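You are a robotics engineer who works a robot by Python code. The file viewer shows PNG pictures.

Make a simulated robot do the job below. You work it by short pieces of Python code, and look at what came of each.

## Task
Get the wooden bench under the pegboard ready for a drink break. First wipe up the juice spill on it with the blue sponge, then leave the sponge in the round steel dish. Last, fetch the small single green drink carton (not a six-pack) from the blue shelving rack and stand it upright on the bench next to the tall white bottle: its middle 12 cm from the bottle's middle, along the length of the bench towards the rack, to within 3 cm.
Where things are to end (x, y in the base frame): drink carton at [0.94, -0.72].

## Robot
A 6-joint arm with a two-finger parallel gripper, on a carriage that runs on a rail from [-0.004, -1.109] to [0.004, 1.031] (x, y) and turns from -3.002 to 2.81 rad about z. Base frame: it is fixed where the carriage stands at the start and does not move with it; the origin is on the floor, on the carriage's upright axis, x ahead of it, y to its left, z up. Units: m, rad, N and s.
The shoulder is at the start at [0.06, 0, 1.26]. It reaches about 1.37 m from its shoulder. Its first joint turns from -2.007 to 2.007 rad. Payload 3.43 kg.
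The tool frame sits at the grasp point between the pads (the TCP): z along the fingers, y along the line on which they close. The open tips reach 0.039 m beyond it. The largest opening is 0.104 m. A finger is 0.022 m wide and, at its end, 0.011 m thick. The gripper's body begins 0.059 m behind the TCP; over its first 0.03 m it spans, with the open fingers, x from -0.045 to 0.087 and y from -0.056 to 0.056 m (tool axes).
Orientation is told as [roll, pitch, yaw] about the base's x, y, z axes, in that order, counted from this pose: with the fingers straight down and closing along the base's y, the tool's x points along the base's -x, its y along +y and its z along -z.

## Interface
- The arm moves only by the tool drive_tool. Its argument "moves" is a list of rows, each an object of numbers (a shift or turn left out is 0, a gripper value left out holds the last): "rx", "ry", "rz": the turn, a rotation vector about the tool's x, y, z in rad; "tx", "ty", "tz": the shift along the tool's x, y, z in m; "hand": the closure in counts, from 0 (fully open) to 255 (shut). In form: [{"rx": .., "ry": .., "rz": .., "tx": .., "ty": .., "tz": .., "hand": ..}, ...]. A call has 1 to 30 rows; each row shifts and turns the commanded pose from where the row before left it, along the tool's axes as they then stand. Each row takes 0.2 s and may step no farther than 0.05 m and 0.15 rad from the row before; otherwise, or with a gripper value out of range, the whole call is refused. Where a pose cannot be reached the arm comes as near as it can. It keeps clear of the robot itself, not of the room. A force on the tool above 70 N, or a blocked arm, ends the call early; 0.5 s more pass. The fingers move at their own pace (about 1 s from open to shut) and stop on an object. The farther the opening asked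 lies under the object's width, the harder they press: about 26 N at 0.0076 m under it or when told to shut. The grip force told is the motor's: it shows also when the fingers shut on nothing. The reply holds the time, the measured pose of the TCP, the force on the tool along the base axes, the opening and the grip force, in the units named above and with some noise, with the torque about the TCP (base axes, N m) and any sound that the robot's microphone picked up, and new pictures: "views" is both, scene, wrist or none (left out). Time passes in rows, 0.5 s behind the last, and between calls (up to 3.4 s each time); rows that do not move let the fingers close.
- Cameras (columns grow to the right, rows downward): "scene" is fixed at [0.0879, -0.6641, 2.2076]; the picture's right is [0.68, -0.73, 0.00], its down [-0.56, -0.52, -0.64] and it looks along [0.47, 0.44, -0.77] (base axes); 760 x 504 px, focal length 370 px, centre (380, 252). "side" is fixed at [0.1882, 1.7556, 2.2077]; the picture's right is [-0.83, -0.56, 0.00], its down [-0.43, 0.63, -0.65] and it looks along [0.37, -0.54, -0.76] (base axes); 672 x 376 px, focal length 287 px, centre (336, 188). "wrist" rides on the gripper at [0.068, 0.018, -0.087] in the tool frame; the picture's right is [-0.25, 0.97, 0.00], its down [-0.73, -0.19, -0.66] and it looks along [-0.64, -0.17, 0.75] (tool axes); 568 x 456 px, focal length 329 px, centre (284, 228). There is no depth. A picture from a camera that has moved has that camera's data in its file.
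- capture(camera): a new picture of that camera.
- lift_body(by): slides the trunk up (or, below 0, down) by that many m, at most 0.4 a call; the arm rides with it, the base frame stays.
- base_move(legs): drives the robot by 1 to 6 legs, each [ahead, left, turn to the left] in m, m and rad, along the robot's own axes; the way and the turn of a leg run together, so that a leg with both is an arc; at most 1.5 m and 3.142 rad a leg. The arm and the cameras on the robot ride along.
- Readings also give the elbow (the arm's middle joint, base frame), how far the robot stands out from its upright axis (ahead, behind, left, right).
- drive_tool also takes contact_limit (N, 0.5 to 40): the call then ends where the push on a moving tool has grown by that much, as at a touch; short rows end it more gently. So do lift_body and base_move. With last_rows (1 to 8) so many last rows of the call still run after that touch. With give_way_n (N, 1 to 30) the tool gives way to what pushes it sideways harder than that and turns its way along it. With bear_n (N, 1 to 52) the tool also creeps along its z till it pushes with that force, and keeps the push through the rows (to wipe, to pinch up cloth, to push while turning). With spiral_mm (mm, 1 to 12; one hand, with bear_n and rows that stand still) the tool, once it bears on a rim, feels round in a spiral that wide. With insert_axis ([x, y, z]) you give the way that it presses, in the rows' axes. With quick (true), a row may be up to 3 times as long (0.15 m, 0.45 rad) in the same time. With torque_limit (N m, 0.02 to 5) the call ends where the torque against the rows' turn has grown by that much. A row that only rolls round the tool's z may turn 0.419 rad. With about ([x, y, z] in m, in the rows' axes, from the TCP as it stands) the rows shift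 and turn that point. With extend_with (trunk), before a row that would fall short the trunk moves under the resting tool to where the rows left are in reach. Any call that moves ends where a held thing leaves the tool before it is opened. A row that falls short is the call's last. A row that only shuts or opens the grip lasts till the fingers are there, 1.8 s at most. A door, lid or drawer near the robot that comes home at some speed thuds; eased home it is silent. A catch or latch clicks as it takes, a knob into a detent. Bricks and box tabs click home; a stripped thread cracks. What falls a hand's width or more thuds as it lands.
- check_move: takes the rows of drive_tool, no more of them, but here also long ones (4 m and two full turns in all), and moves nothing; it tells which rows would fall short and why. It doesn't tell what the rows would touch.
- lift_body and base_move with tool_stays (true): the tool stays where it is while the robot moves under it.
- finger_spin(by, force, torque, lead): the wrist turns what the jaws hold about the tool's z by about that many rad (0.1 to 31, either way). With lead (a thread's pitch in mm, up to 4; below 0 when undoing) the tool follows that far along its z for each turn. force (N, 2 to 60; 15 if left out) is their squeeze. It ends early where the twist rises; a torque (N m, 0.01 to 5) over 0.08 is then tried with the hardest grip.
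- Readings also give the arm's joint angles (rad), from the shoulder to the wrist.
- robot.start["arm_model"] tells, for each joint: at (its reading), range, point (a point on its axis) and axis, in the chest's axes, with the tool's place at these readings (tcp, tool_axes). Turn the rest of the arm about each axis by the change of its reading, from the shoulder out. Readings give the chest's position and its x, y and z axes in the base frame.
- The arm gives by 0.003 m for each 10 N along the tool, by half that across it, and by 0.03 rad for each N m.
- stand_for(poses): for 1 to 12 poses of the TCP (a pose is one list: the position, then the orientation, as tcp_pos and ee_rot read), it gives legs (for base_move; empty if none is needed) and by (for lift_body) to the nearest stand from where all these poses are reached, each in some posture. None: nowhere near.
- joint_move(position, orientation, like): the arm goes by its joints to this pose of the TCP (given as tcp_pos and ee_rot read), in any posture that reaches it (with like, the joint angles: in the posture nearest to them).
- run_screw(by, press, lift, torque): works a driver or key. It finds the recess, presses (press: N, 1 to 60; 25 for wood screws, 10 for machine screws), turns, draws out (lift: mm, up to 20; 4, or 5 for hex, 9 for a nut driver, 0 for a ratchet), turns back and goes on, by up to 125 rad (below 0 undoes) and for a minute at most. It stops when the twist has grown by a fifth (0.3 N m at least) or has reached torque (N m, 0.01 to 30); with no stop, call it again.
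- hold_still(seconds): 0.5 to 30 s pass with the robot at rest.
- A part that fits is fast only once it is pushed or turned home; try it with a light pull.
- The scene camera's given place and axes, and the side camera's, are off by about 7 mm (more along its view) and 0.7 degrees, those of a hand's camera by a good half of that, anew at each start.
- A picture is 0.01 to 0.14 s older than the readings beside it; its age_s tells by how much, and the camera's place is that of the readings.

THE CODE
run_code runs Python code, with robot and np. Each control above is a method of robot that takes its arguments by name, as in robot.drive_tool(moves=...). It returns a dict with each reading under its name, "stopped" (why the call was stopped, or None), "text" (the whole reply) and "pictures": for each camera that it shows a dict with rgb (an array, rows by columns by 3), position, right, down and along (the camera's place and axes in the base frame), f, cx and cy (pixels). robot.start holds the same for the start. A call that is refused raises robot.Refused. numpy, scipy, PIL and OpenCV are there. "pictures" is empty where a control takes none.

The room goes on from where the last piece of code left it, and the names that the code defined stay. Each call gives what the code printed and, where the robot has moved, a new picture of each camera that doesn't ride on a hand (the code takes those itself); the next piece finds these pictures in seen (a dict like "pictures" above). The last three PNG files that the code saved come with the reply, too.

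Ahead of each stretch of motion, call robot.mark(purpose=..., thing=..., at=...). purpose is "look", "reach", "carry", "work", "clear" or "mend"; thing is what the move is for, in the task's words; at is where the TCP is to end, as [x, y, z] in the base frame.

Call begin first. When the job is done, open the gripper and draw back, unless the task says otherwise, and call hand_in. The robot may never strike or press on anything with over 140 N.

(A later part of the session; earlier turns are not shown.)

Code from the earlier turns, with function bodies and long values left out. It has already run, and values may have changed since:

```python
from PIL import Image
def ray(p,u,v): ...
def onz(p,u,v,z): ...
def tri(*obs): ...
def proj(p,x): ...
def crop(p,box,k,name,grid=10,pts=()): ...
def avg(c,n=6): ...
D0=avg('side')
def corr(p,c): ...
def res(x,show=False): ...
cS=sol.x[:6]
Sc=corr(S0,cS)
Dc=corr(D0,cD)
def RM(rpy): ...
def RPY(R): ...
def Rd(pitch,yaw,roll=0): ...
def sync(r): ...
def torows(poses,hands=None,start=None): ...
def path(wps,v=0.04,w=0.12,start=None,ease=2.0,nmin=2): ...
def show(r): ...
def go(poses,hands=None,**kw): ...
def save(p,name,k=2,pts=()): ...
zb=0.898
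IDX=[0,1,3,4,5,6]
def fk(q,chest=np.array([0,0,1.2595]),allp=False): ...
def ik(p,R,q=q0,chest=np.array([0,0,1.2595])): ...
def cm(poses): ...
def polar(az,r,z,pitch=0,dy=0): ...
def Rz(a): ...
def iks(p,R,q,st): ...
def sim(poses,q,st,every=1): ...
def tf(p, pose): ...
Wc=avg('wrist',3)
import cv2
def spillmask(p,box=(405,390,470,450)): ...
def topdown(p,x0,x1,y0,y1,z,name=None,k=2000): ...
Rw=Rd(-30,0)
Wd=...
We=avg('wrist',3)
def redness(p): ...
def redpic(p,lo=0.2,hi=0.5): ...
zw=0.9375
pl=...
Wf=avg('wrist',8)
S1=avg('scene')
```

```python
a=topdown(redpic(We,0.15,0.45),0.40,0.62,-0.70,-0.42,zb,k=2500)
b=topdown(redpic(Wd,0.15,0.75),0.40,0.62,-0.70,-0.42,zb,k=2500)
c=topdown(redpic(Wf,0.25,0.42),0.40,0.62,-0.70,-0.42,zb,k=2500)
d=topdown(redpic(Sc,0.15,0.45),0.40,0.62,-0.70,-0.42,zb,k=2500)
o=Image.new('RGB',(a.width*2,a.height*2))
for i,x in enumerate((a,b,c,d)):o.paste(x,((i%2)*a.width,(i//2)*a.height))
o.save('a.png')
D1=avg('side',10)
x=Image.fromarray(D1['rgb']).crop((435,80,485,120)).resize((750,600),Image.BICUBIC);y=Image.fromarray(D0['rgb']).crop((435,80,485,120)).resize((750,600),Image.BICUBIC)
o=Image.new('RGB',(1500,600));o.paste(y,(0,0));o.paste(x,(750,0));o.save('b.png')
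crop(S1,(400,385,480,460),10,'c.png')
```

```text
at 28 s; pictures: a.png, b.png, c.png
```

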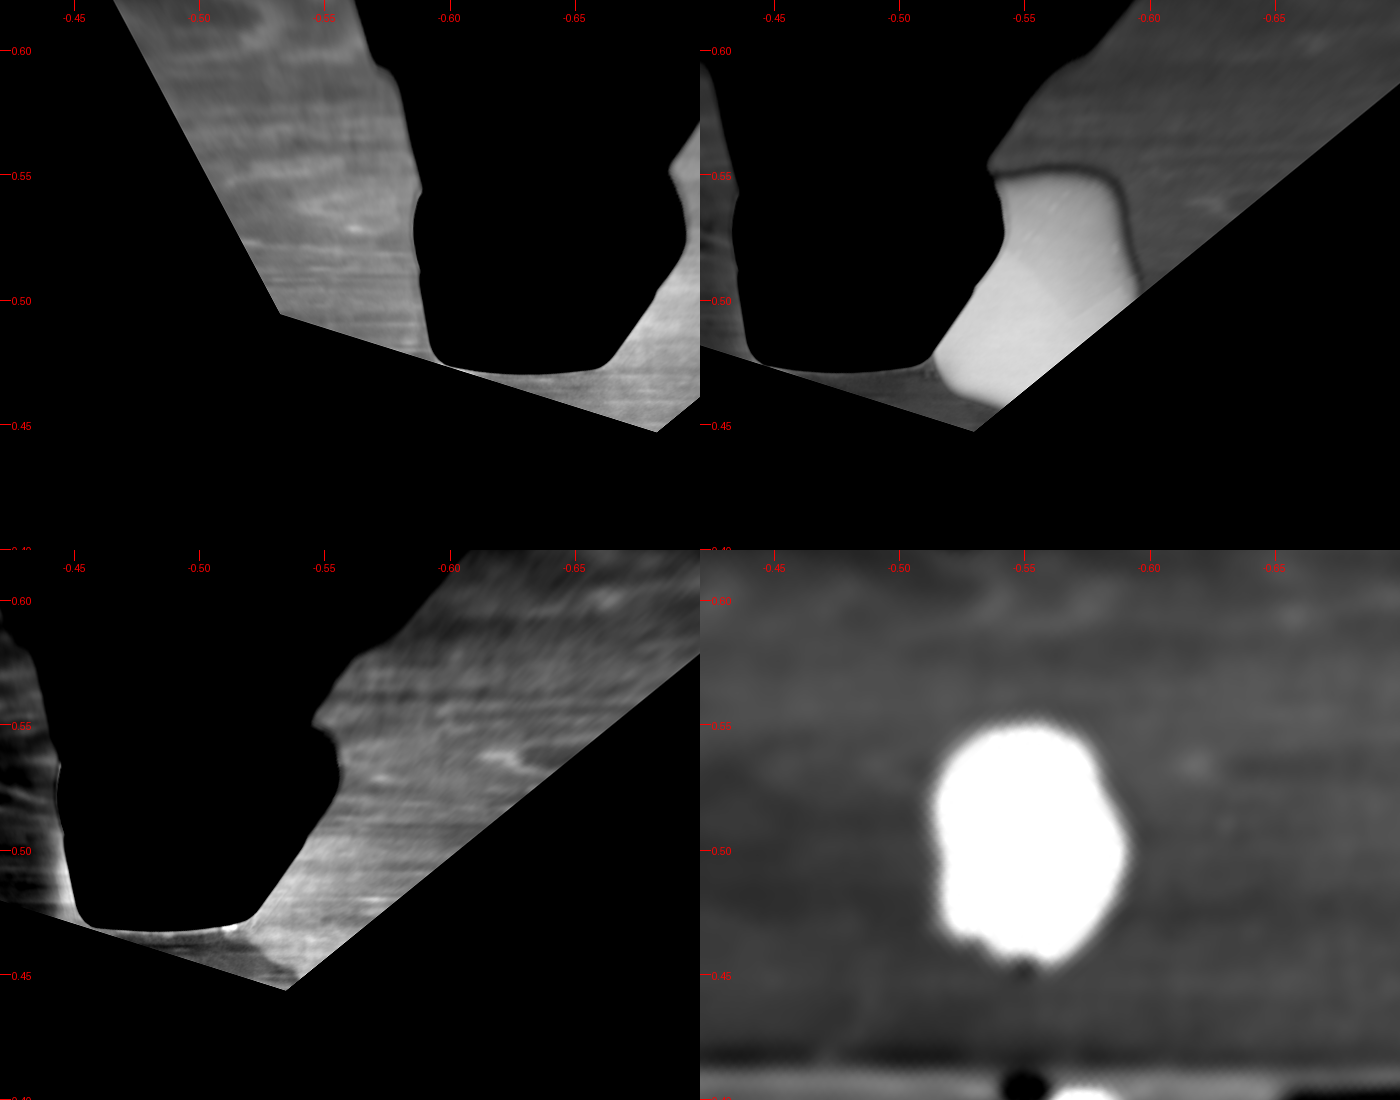

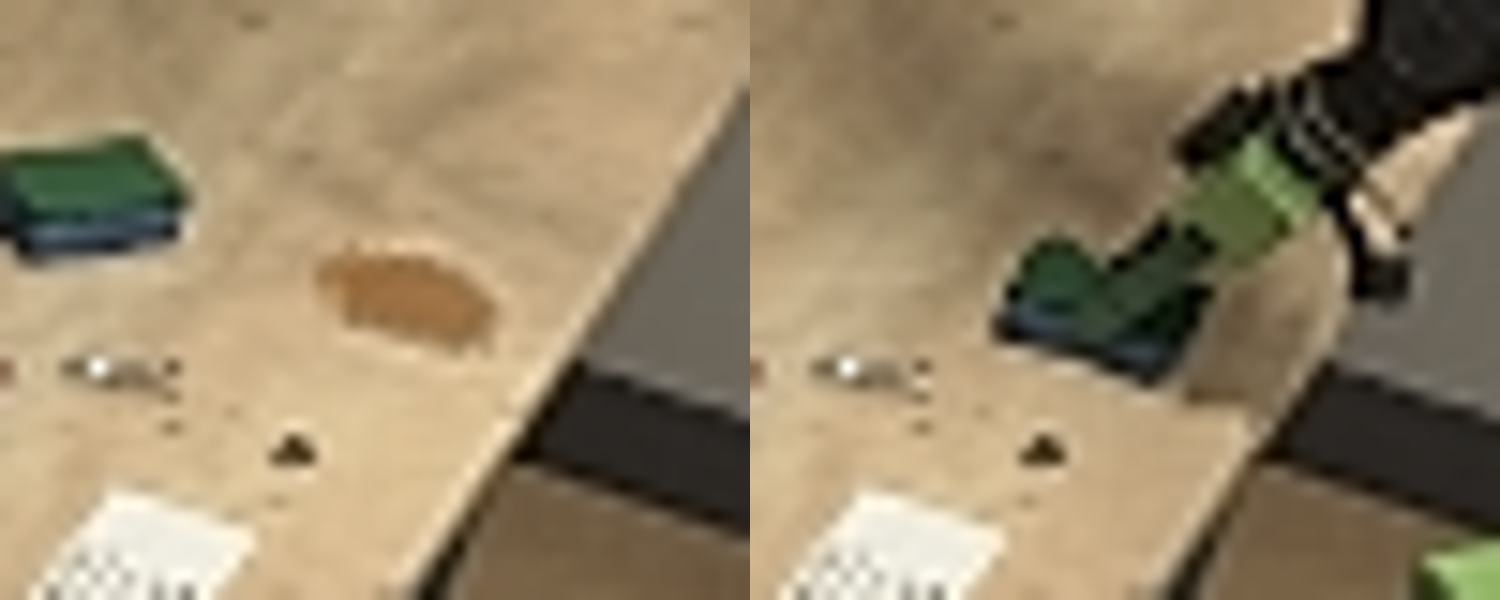

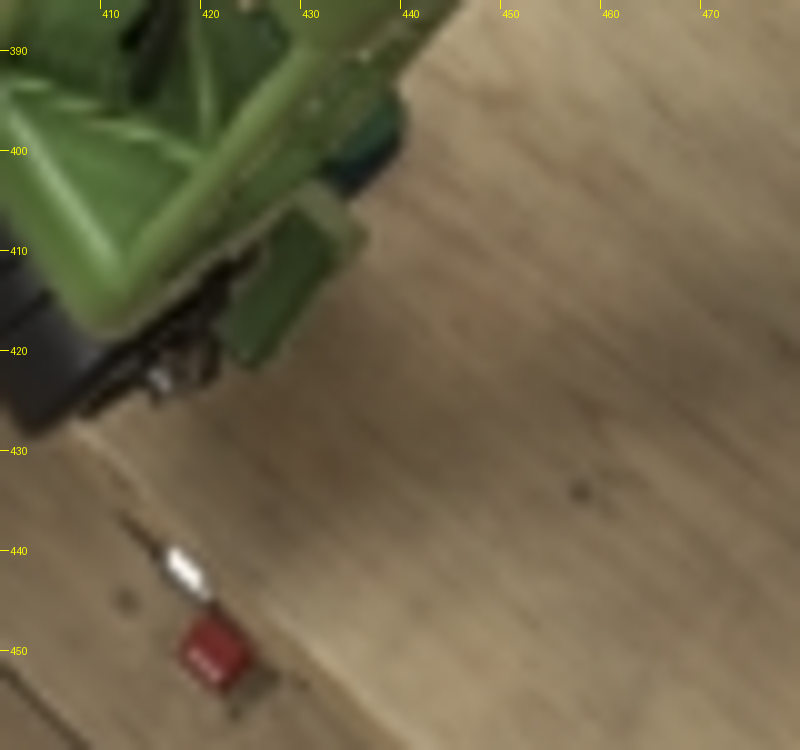

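```python
def circ(p,c,rr,n=24): return [proj(p,[c[0]+rr*np.cos(a),c[1]+rr*np.sin(a),c[2]]) for a in np.linspace(0,2*np.pi,n,endpoint=False)]
dc=np.array([0.9657,-0.5415,0.937])
crop(Sc,(478,295,540,350),14,'a.png',10,pts=circ(Sc,dc,0.077))
crop(Wf,(255,275,375,335),9,'b.png',10,pts=circ(Wf,dc,0.077))
crop(Wc,(0,255,160,345),7,'c.png',10,pts=circ(Wc,dc,0.077))
```

```text
at 28 s; pictures: a.png, b.png, c.png
```

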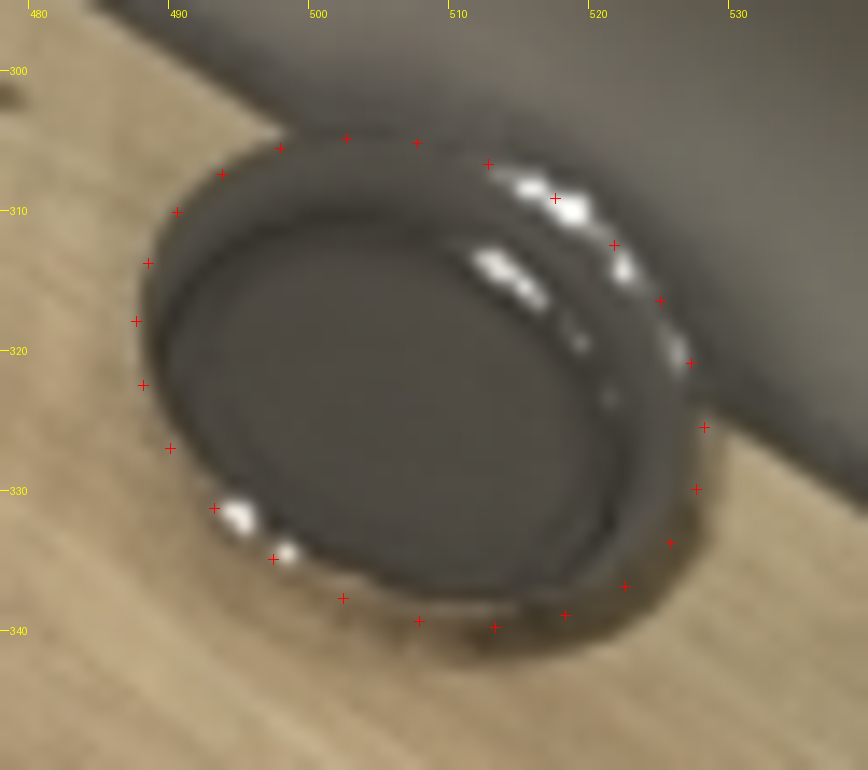

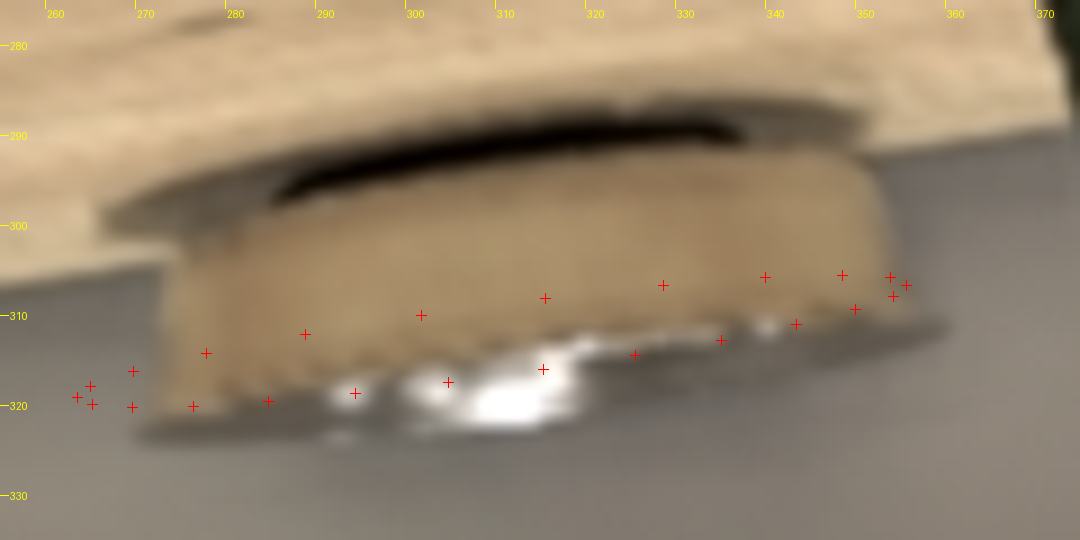

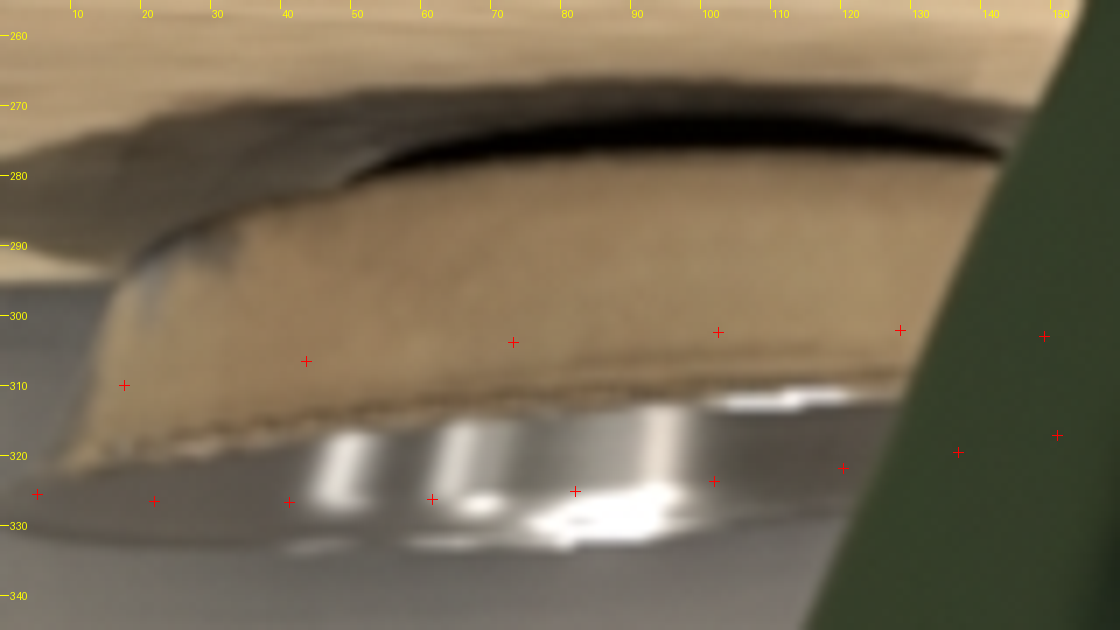

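```python
robot.mark(purpose='work',thing='juice spill',at=[0.446,-0.618,0.94])
zw=0.9365
pl=path([([0.458,-0.488,zw],Rw),([0.446,-0.515,zw],Rw),([0.446,-0.616,zw],Rw)],v=0.0095,ease=1)
t=cm(pl);print(len(pl),t)
def wfix(p):
    q=dict(p);q['cx']=p['cx']+6;q['cy']=p['cy']+5;return q
if 'every row' in t:
    r=go(pl)
    Wg=wfix(avg('wrist',8));S1=avg('scene')
    topdown(redpic(Wg,0.15,0.45),0.38,0.68,-0.75,-0.4,zb,'a.png',k=2500)
    topdown(redpic(corr(S1,cS),0.15,0.45),0.38,0.68,-0.75,-0.4,zb,'b.png',k=2500)
    save(Wg,'c.png')
```

```text
20 every row is in reach
{'stopped': None, 'clock': 32.9, 'tcp_pos': [0.4479, -0.6181, 0.9415], 'ee_rot': [0.001, -0.521, 0.008], 'ft_force': [0.2, 2.8, 3.5], 'moment': [0.09, -0.05, 0.01], 'width': 0.0445, 'finger_force': 5.7, 'joint angles': [0.3, 1.011, 0.0, 2.143, -1.084, -0.529, -0.019], 'elbow': [0.3213, -0.5825, 1.5868], 'chest position': [-0.0002, -0.0001, 1.2595], 'robot x, y, heading': [-0.0002, -0.0017, -0.793]}
cmd [ 0.446  -0.616   0.9365] [  0. -30.   0.]
at 33 s; pictures: scene, side, a.png, b.png, c.png
```

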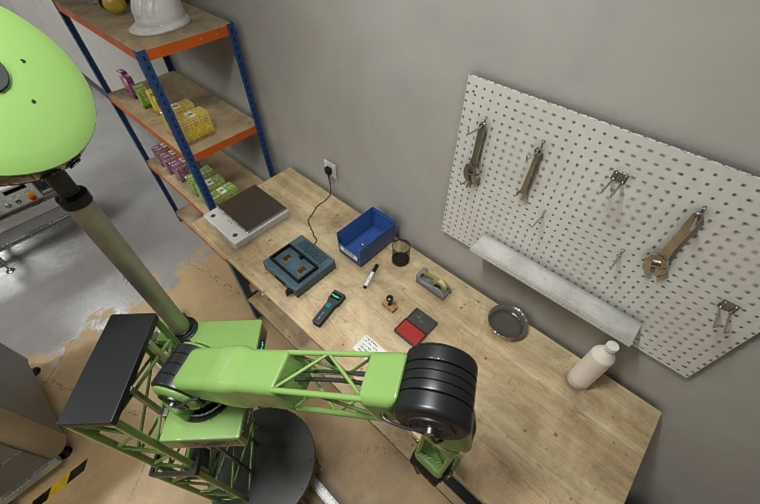

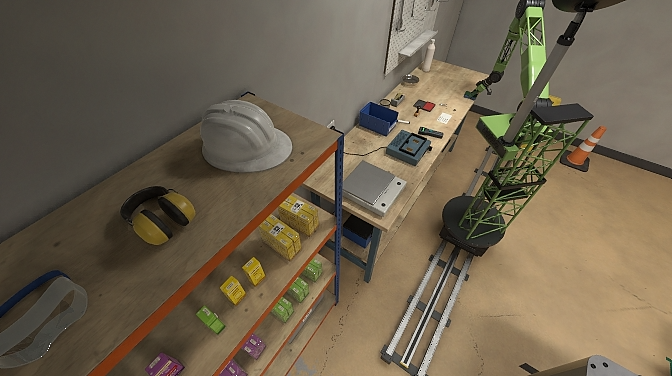

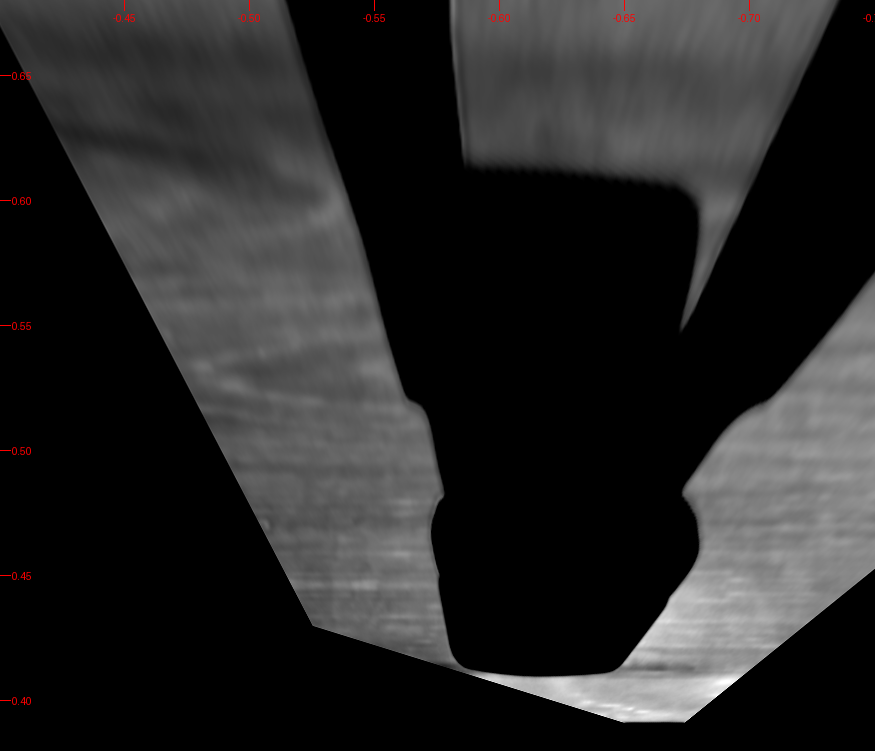

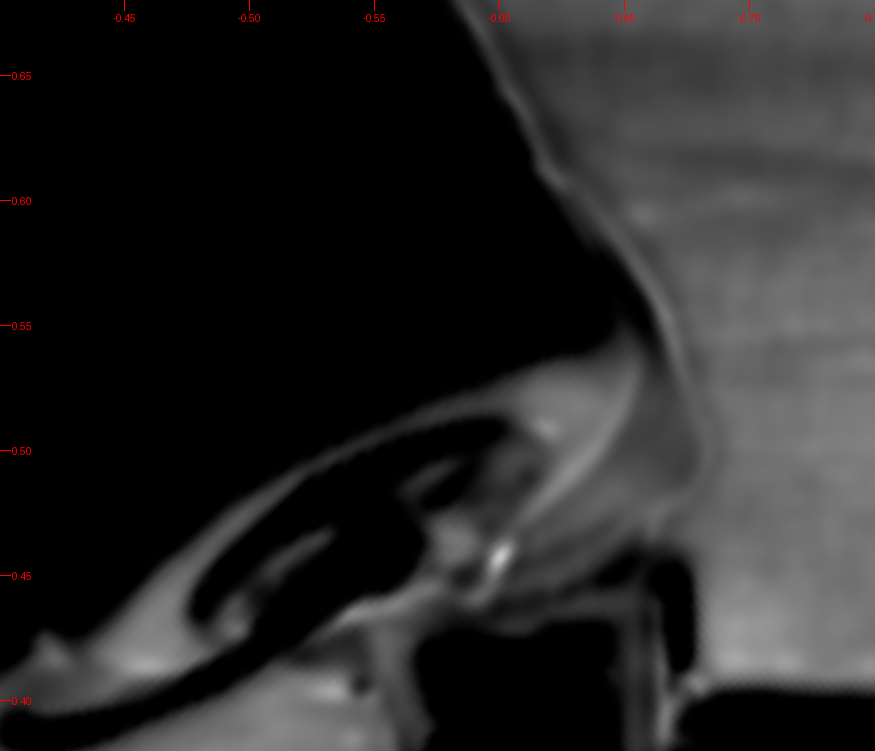

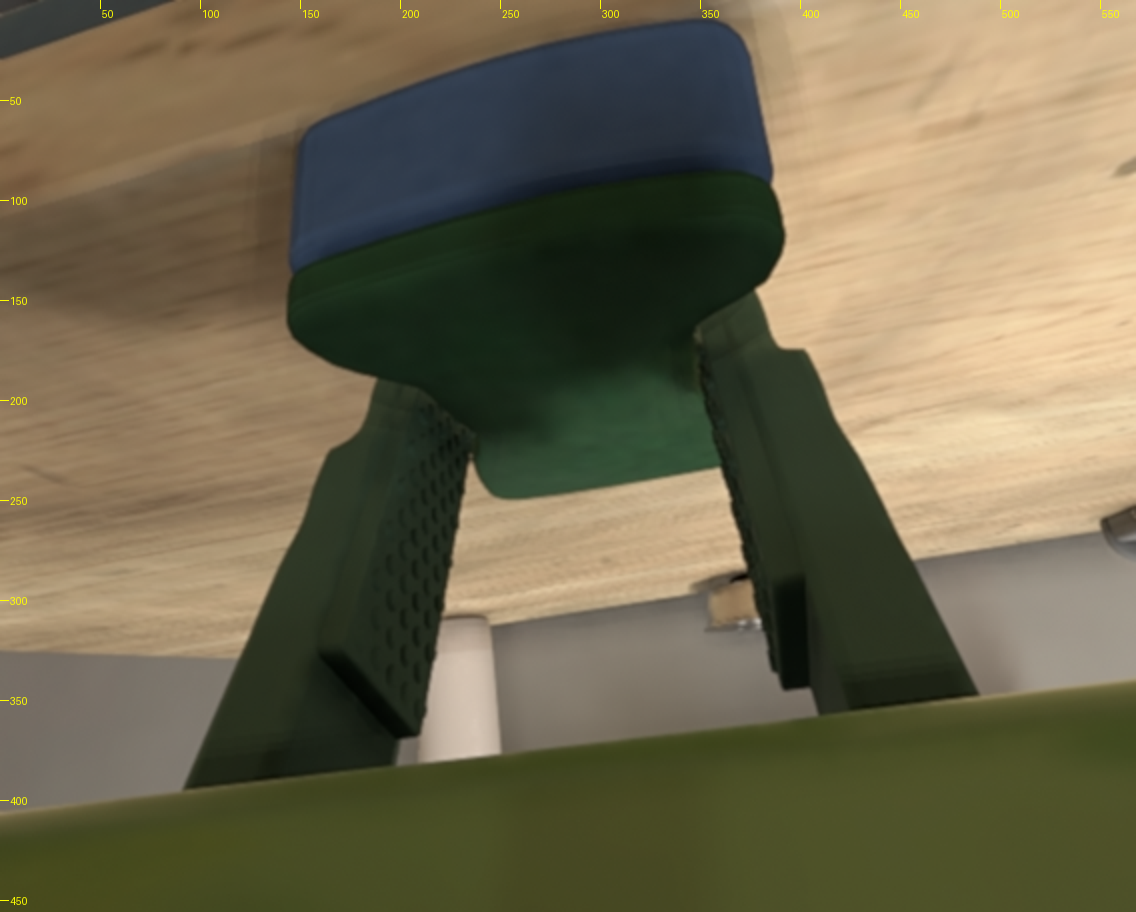

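```python
robot.mark(purpose='carry',thing='blue sponge',at=[0.953,-0.541,0.947])
off=np.array([0.001,-0.0025,0.002])
B=np.array([0.952,-0.5415,0.997])-off
pl=path([([0.47,-0.612,0.972],Rw),([0.62,-0.585,1.0],Rw),(B,Rw)],v=0.045)
t=cm(pl+[(B-[0,0,0.05],Rw)]);print(len(pl),t)
if 'every row' in t:
    r=go(pl)
    Wh=wfix(avg('wrist',4));S1=avg('scene',8)
    topdown(redpic(corr(S1,cS),0.15,0.45),0.38,0.68,-0.75,-0.4,zb,'a.png',k=2500)
    crop(S1,(380,270,620,470),5,'b.png',20)
    save(Wh,'c.png',pts=circ(Wh,dc,0.076)+circ(Wh,[dc[0],dc[1],0.901],0.06))
```

```text
14 every row is in reach
{'stopped': None, 'clock': 36.2, 'tcp_pos': [0.9519, -0.5417, 0.9974], 'ee_rot': [0.0, -0.52, 0.008], 'ft_force': [0.0, -0.2, 0.8], 'moment': [-0.02, 0.03, 0.01], 'width': 0.0445, 'finger_force': 5.2, 'joint angles': [-0.234, 1.105, 0.0, 1.408, -2.143, -0.321, 1.665], 'elbow': [0.5841, -0.3791, 1.528], 'chest position': [-0.0002, -0.0002, 1.2595], 'robot x, y, heading': [-0.0002, -0.0017, -0.793]}
cmd [ 0.951 -0.539  0.995] [  0. -30.   0.]
at 36 s; pictures: scene, side, a.png, b.png, c.png
```

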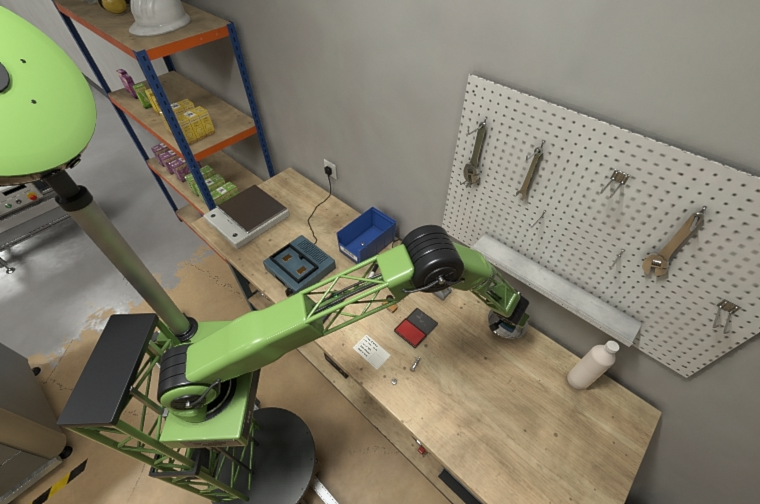

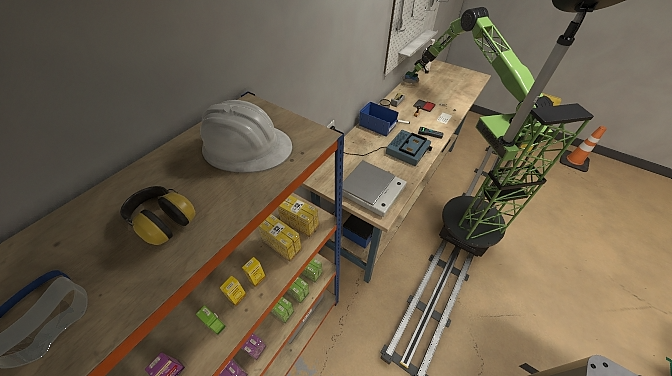

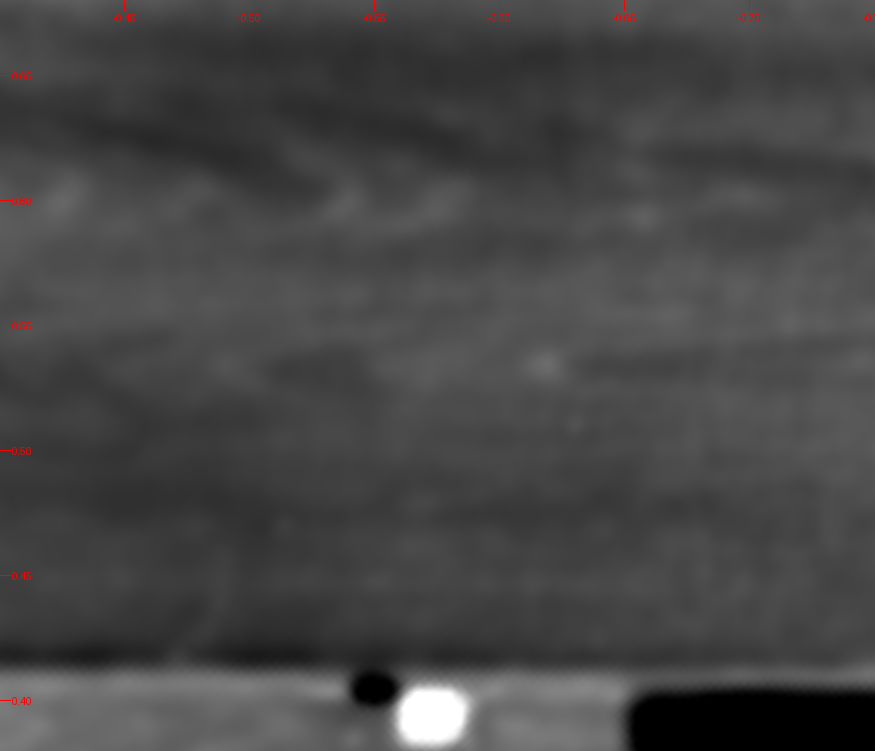

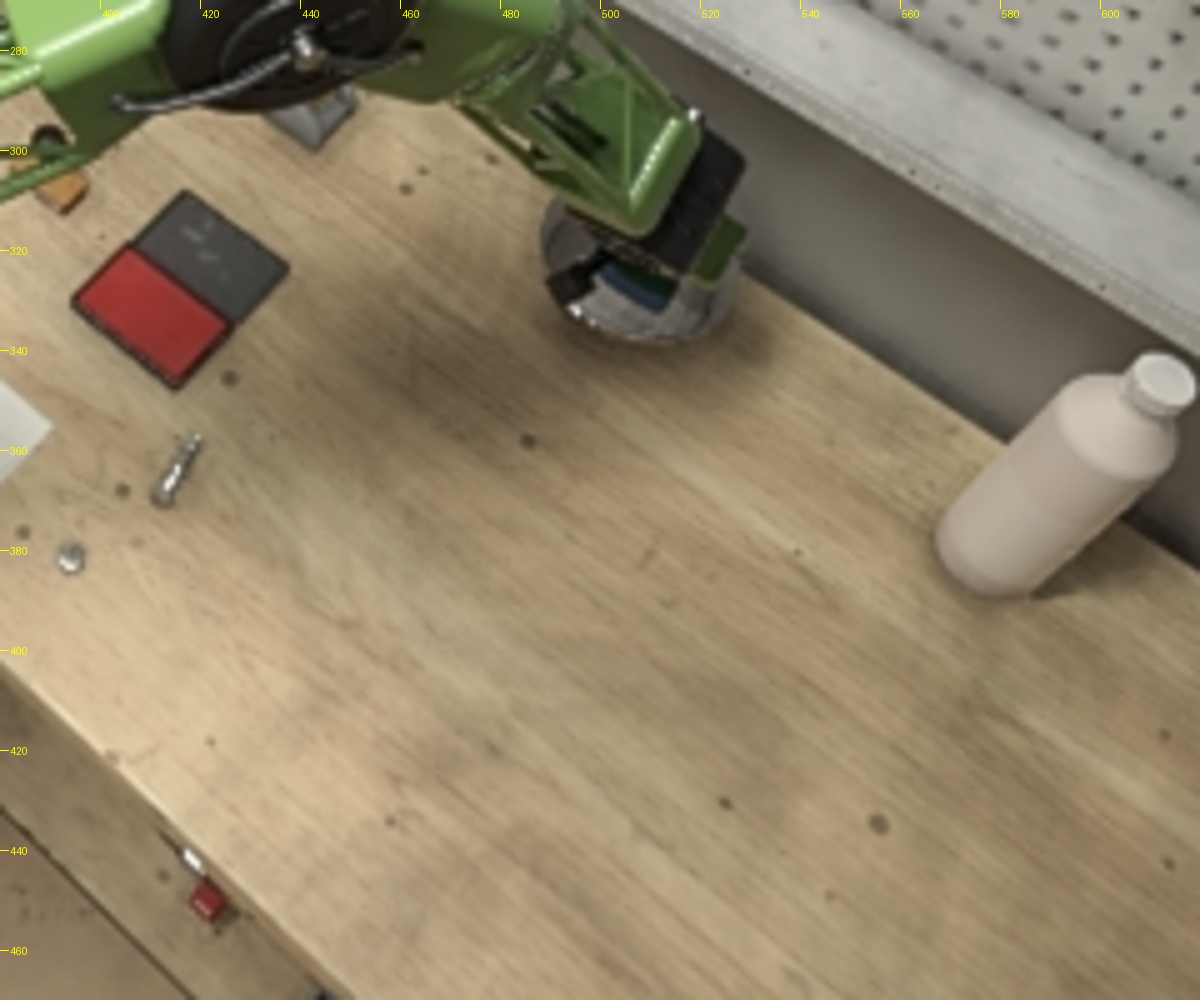

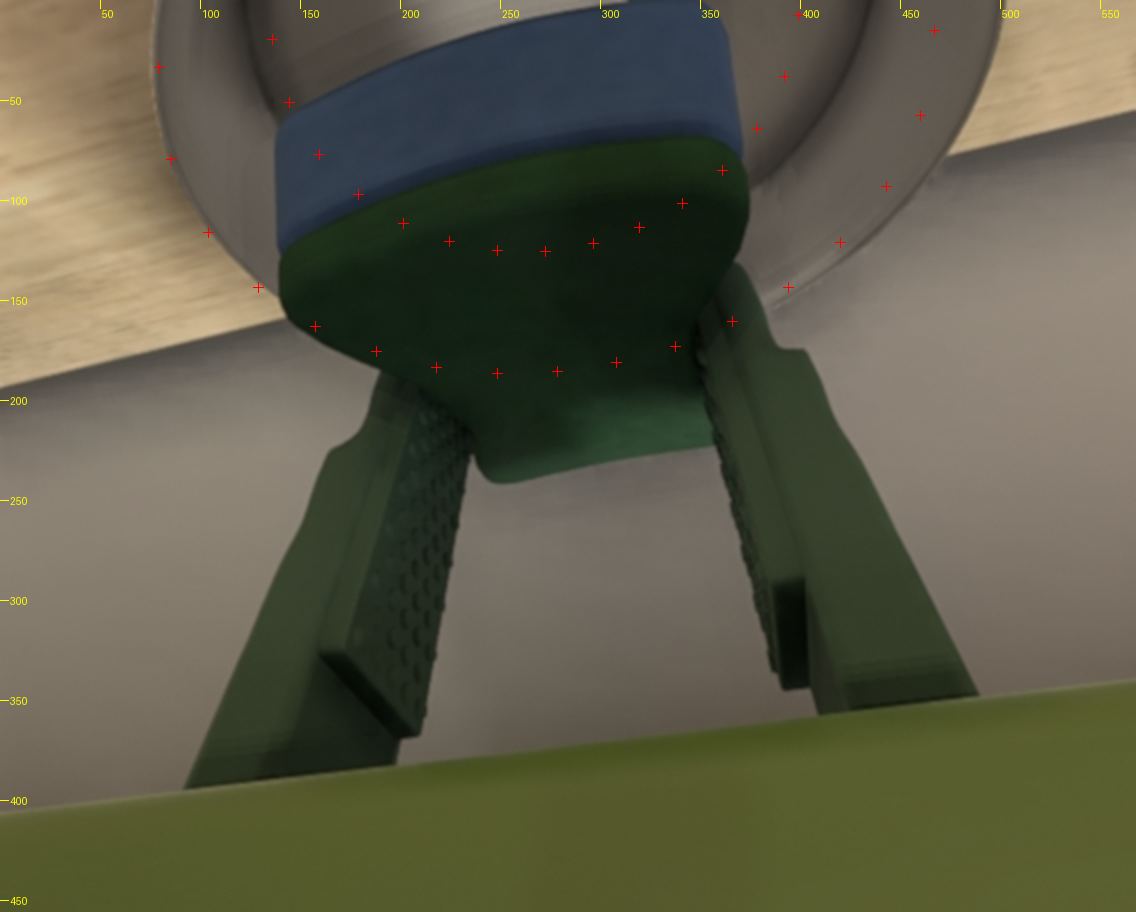

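```python
robot.mark(purpose='carry',thing='blue sponge',at=[0.953,-0.538,0.947])
C=np.array([0.9525,-0.5375,0.947])-np.array([0.001,-0.0025,0.002])
pl=path([(C+[0,0,0.025],Rw),(C,Rw)],v=0.018)
r=go(pl)
Wi=wfix(avg('wrist',2));save(Wi,'a.png')
if not r['stopped'] and abs(r['ft_force'][2])<6:
    robot.mark(purpose='clear',thing='blue sponge',at=[0.953,-0.538,0.947])
    r=go([(C,Rw)],hands=[58])
    Wi=wfix(avg('wrist',2));save(Wi,'b.png')
for uv in [(204.5,305),(195.5,314),(209,326.5),(217.3,318.3)]: print('top',onz(Dc,*uv,1.22))
for uv in [(217.5,335),(225.7,326.3)]: print('bot',onz(Dc,*uv,1.096))
for uv in [(235.5,305),(245.5,293),(184.5,367.5)]: print('nb',onz(Dc,*uv,1.096))
for uv in [(335.5,226),(213,375)]: print('front edge',onz(Dc,*uv,1.096))
for uv in [(295,180),(130,335)]: print('top front edge',onz(Dc,*uv,1.6))
print('knots',tri((Dc,261,295),(Sc,153.5,120.3)),tri((Dc,246.3,310.2),(Sc,149.2,115.4)))
```

```text
{'stopped': None, 'clock': 37.6, 'tcp_pos': [0.9512, -0.5357, 0.9501], 'ee_rot': [-0.002, -0.525, 0.006], 'ft_force': [-0.6, -0.8, 10.7], 'moment': [0.01, -0.09, -0.02], 'width': 0.0445, 'finger_force': 5.4, 'joint angles': [-0.241, 1.157, 0.0, 1.403, -1.998, -0.295, 1.518], 'elbow': [0.5937, -0.3827, 1.4943], 'chest position': [-0.0005, 0.0, 1.2596], 'robot x, y, heading': [-0.0002, -0.0017, -0.793]}
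cmd [ 0.9515 -0.535   0.945 ] [  0. -30.   0.]
top [0.7346 1.7307 1.22  ]
top [0.7356 1.7663 1.22  ]
top [0.6683 1.7668 1.22  ]
top [0.666 1.735 1.22 ]
bot [0.6815 1.7698 1.096 ]
bot [0.6797 1.7338 1.096 ]
nb [0.7068 1.6616 1.096 ]
nb [0.709 1.608 1.096]
nb [0.6944 1.898  1.096 ]
front edge [0.5942 1.1567 1.096 ]
front edge [0.5997 1.8589 1.096 ]
top front edge [0.5926 1.3656 1.6   ]
top front edge [0.5967 1.8587 1.6   ]
knots (array([0.6506, 1.5802, 1.0969]), [0.0027, 0.0027]) (array([0.6582, 1.6521, 1.0952]), [0.0014, 0.0014])
at 38 s; pictures: scene, side, a.png
```

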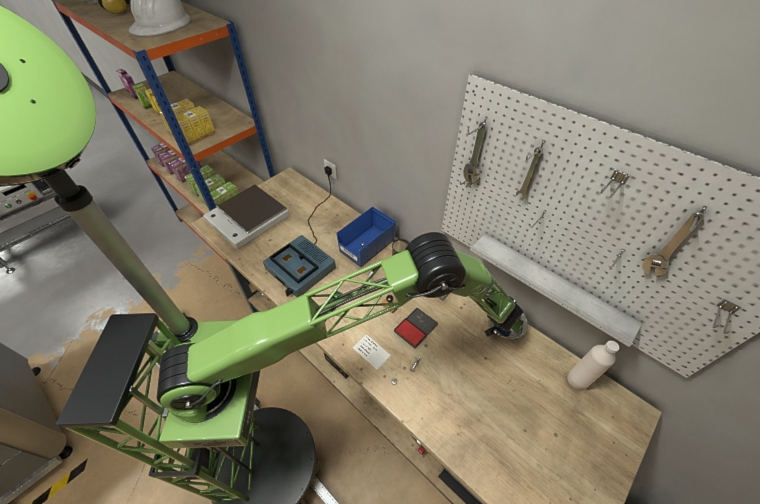

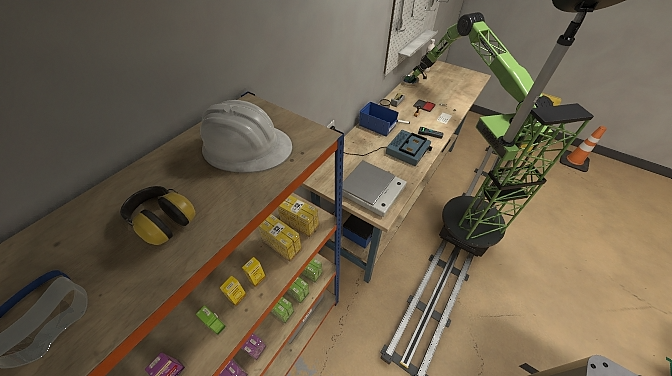

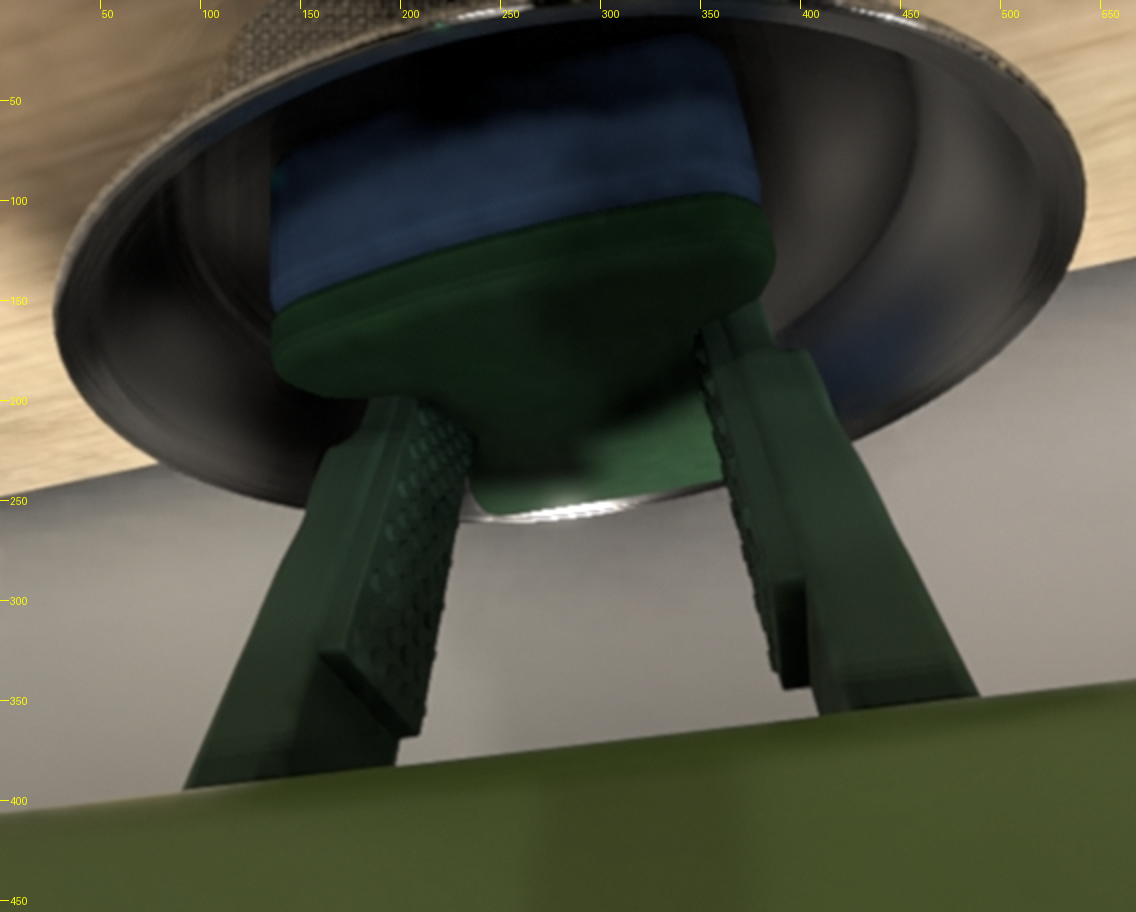

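```python
robot.mark(purpose='clear',thing='blue sponge',at=[0.93,-0.537,1.0])
C2=C+[0,0,0.008]
r=go([(C2,Rw),(C2,Rw)],hands=[None,58])
# plan: retreat to a travel pose in line with the arm
hd=-0.793
T_p=np.array([0.78*np.cos(hd+0.05),0.78*np.sin(hd+0.05),1.24]);T_R=Rd(-55,np.degrees(hd+0.05))
pl=path([(C2+[-0.018,0,0.04],Rw),([0.84,-0.535,1.04],Rd(-36,-3)),([0.72,-0.53,1.12],Rd(-46,-17)),(T_p,T_R)],v=0.045,w=0.13)
qn=np.array(r['joint angles'])[IDX]
q=sim(pl,qn,(0,hd,1.2595));print(cm(pl))
# at the rack
h2=0.98;st2=(1.03,h2,1.2595)
a0=(Rz(h2-hd)@T_p+[0,1.03,0],Rz(h2-hd)@T_R);print(a0[0])
Rc=Rd(-55,0);Gc=np.array([0.697,1.751,1.181]);prec=Gc-0.14*Rc[:,2]
q=sim(path([(prec,Rc)],start=a0)+[(Gc,Rc)],q,st2)
Wi=wfix(avg('wrist',2));save(Wi,'b.png')
```

```text
{'stopped': None, 'clock': 38.5, 'tcp_pos': [0.9528, -0.5357, 0.9544], 'ee_rot': [-0.002, -0.525, 0.006], 'ft_force': [0.2, -0.2, -0.5], 'moment': [0.0, -0.01, -0.02], 'width': 0.0804, 'finger_force': 0.1, 'joint angles': [-0.241, 1.15, 0.0, 1.408, -1.998, -0.295, 1.52], 'elbow': [0.5936, -0.3828, 1.5022], 'chest position': [-0.0, -0.0002, 1.2595], 'robot x, y, heading': [-0.0002, -0.0017, -0.793]}
cmd [ 0.9515 -0.535   0.953 ] [  0. -30.   0.]
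[ 0.9472 -0.535   0.967 ] [  0. -30.   0.] [-0.24  1.13  1.42 -2.01 -0.29  1.54] 0.0
[ 0.9337 -0.535   0.9928] [  0. -30.   0.] [-0.23  1.09  1.47 -2.01 -0.3   1.53] 0.0
[ 0.8969 -0.535   1.0159] [ -0. -33.  -1.] [-0.21  1.03  1.58 -1.65 -0.29  1.17] 0.0
[ 0.8561 -0.535   1.0321] [ -0. -35.  -2.] [-0.18  0.99  1.7  -1.34 -0.32  0.84] 0.0
[ 0.8177 -0.5346  1.0532] [ -0. -38.  -5.] [-0.15  0.94  1.81 -1.04 -0.37  0.56] 0.0
[ 0.7808 -0.5329  1.077 ] [ -0. -41. -10.] [-0.13  0.89  1.92 -0.79 -0.44  0.36] 0.0
[ 0.7448 -0.5309  1.102 ] [ -0. -44. -14.] [-0.11  0.84  2.02 -0.62 -0.52  0.23] 0.0
[ 0.7094 -0.5298  1.1279] [ -0. -47. -19.] [-0.09  0.79  2.11 -0.49 -0.59  0.15] 0.0
[ 0.6746 -0.529   1.1546] [ -1. -49. -24.] [-0.08  0.74  2.19 -0.34 -0.65  0.08] 0.0
[ 0.6404 -0.5283  1.1822] [ -1. -51. -30.] [-0.07  0.69  2.26 -0.21 -0.71  0.04] 0.0
[ 0.607  -0.5278  1.2106] [ -1. -53. -36.] [-0.06  0.64  2.33 -0.1  -0.75  0.01] 0.0
[ 0.5852 -0.5277  1.2301] [ -0. -54. -40.] [-0.06  0.6   2.37 -0.03 -0.78  0.  ] 0.0
[ 0.5744 -0.5277  1.24  ] [ -0. -55. -43.] [-0.06  0.59  2.38  0.01 -0.79 -0.  ] 0.0
every row is in reach
[0.4016 1.6987 1.24  ]
[0.4083 1.7006 1.2408] [ -0. -55.  57.] [-0.06  0.59  2.37  0.06 -0.78 -0.01] 0.0
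[0.4216 1.7045 1.2424] [  0. -55.  52.] [-0.07  0.59  2.35  0.16 -0.76 -0.04] 0.0
[0.4417 1.7103 1.2447] [ -0. -55.  46.] [-0.07  0.6   2.31  0.31 -0.73 -0.09] 0.0
[0.4618 1.7161 1.2471] [  0. -55.  39.] [-0.08  0.61  2.26  0.48 -0.71 -0.15] 0.0
[0.4819 1.7219 1.2495] [  0. -55.  33.] [-0.09  0.62  2.21  0.66 -0.69 -0.23] 0.0
[0.502  1.7278 1.2518] [ -0. -55.  26.] [-0.09  0.63  2.15  0.84 -0.69 -0.32] 0.0
[0.5221 1.7336 1.2542] [ -0. -55.  20.] [-0.09  0.65  2.09  1.02 -0.7  -0.42] 0.0
[0.5421 1.7394 1.2566] [ -0. -55.  13.] [-0.09  0.67  2.02  1.2  -0.72 -0.52] 0.0
[0.5622 1.7452 1.2589] [  0. -55.   7.] [-0.09  0.69  1.95  1.37 -0.75 -0.61] 0.0
[0.5756 1.7491 1.2605] [  0. -55.   2.] [-0.09  0.7   1.9   1.47 -0.78 -0.67] 0.0
[0.5823 1.751  1.2613] [ -0. -55.   0.] [-0.08  0.71  1.87  1.52 -0.8  -0.7 ] 0.0
[0.697 1.751 1.181] [  0. -55.   0.] [ 0.04  0.86  1.74  1.39 -0.74 -0.67] 0.0
at 38 s; pictures: scene, side, b.png
```

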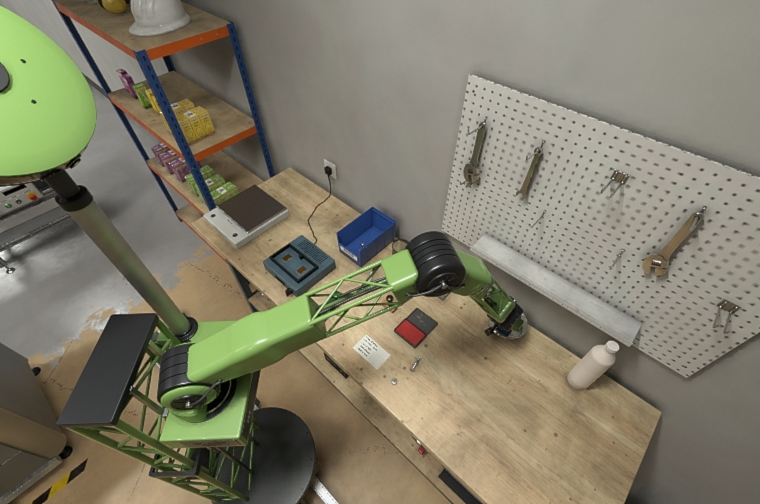

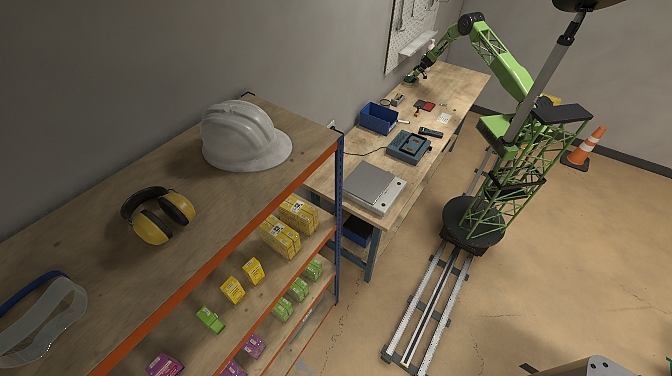

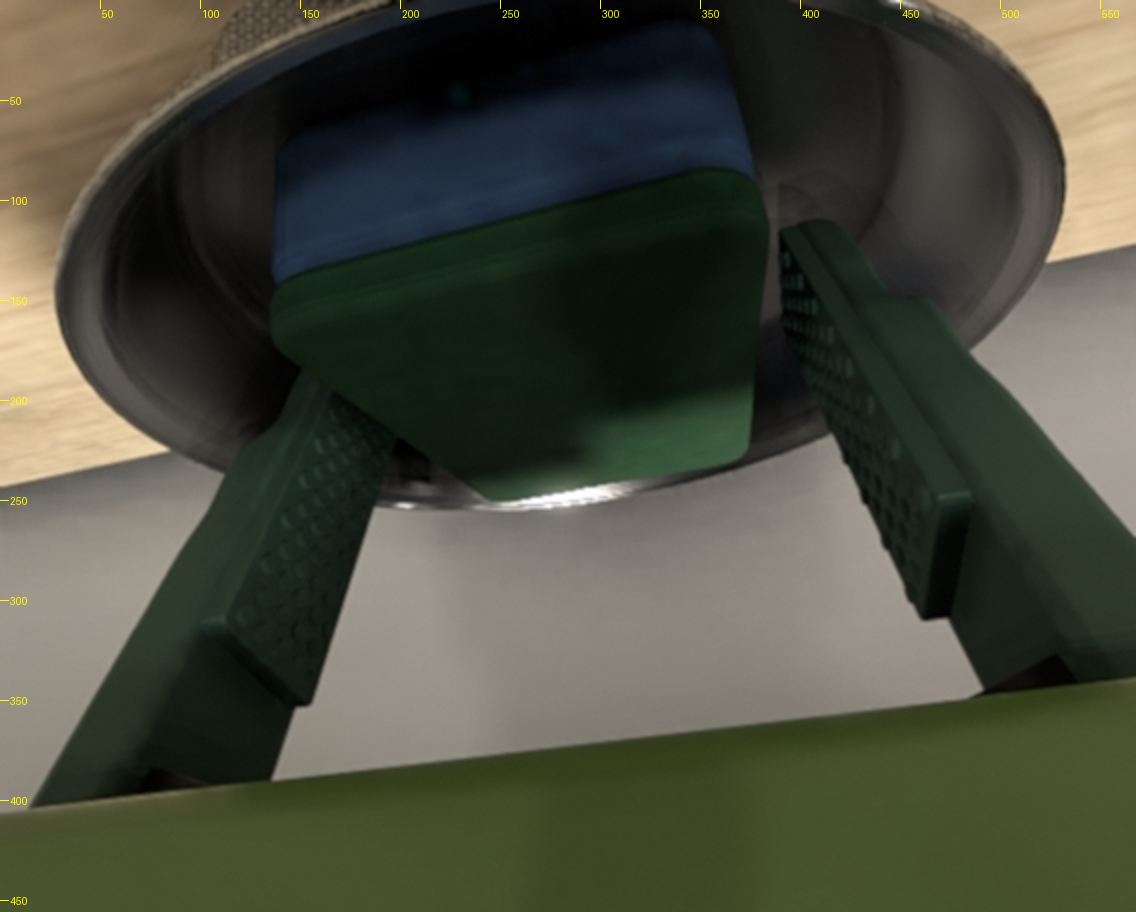

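```python
robot.mark(purpose='clear',thing='blue sponge',at=[float(x) for x in T_p])
r=go(pl)
S2=avg('scene',6);crop(corr(S2,cS),(478,295,540,350),14,'a.png',10,pts=circ(Sc,dc,0.077))
if not r['stopped']:
    robot.mark(purpose='reach',thing='green drink carton',at=[float(x) for x in Gc])
    th=h2-hd;d=0.35*(th/2)/np.sin(th/2);hm=hd+th/2
    r=robot.base_move(legs=[[float(d*np.sin(hm)),float(d*np.cos(hm)),float(th)]]);sync(r);show(r);print(r['text'][:300])
```

```text
{'stopped': None, 'clock': 41.8, 'tcp_pos': [0.5779, -0.5284, 1.2431], 'ee_rot': [-0.003, -0.962, -0.732], 'ft_force': [0.0, -0.1, 0.0], 'moment': [0.01, 0.02, -0.05], 'width': 0.0804, 'finger_force': 0.1, 'joint angles': [-0.056, 0.585, 0.0, 2.377, -0.002, -0.78, -0.002], 'elbow': [0.3534, -0.3272, 1.8111], 'chest position': [-0.0, -0.0002, 1.2595], 'robot x, y, heading': [-0.0002, -0.0017, -0.793]}
cmd [ 0.5744 -0.5277  1.24  ] [ -0.     -55.     -42.5708]
{'stopped': None, 'clock': 46.9, 'tcp_pos': [0.3756, 1.047, 1.2423], 'ee_rot': [-0.005, -0.96, 1.082], 'ft_force': [0.0, -0.3, 0.1], 'moment': [-0.01, 0.01, 0.01], 'width': 0.0804, 'finger_force': 0.0, 'joint angles': [-0.056, 0.585, 0.0, 2.375, 0.003, -0.777, -0.005], 'elbow': [0.2322, 0.7791, 1.8099], 'chest position': [0.0018, 0.3581, 1.2593], 'robot x, y, heading': [0.0036, 0.3613, 1.021]}
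!! cut short: leg 1
clock: 46.9
tcp_pos: [0.3756, 1.047, 1.2423]
ee_rot: [-0.005, -0.96, 1.082]
ft_force: [0.0, -0.3, 0.1]
moment: [-0.01, 0.01, 0.01]
width: 0.0804
finger_force: 0.0
joint angles: [-0.056, 0.585, 0.0, 2.375, 0.003, -0.777, -0.005]
elbow: [0.2322, 0.7791, 1.8099]
trunk travel left (down, up): [-0.875, 0
at 47 s; pictures: scene, side, a.png
```

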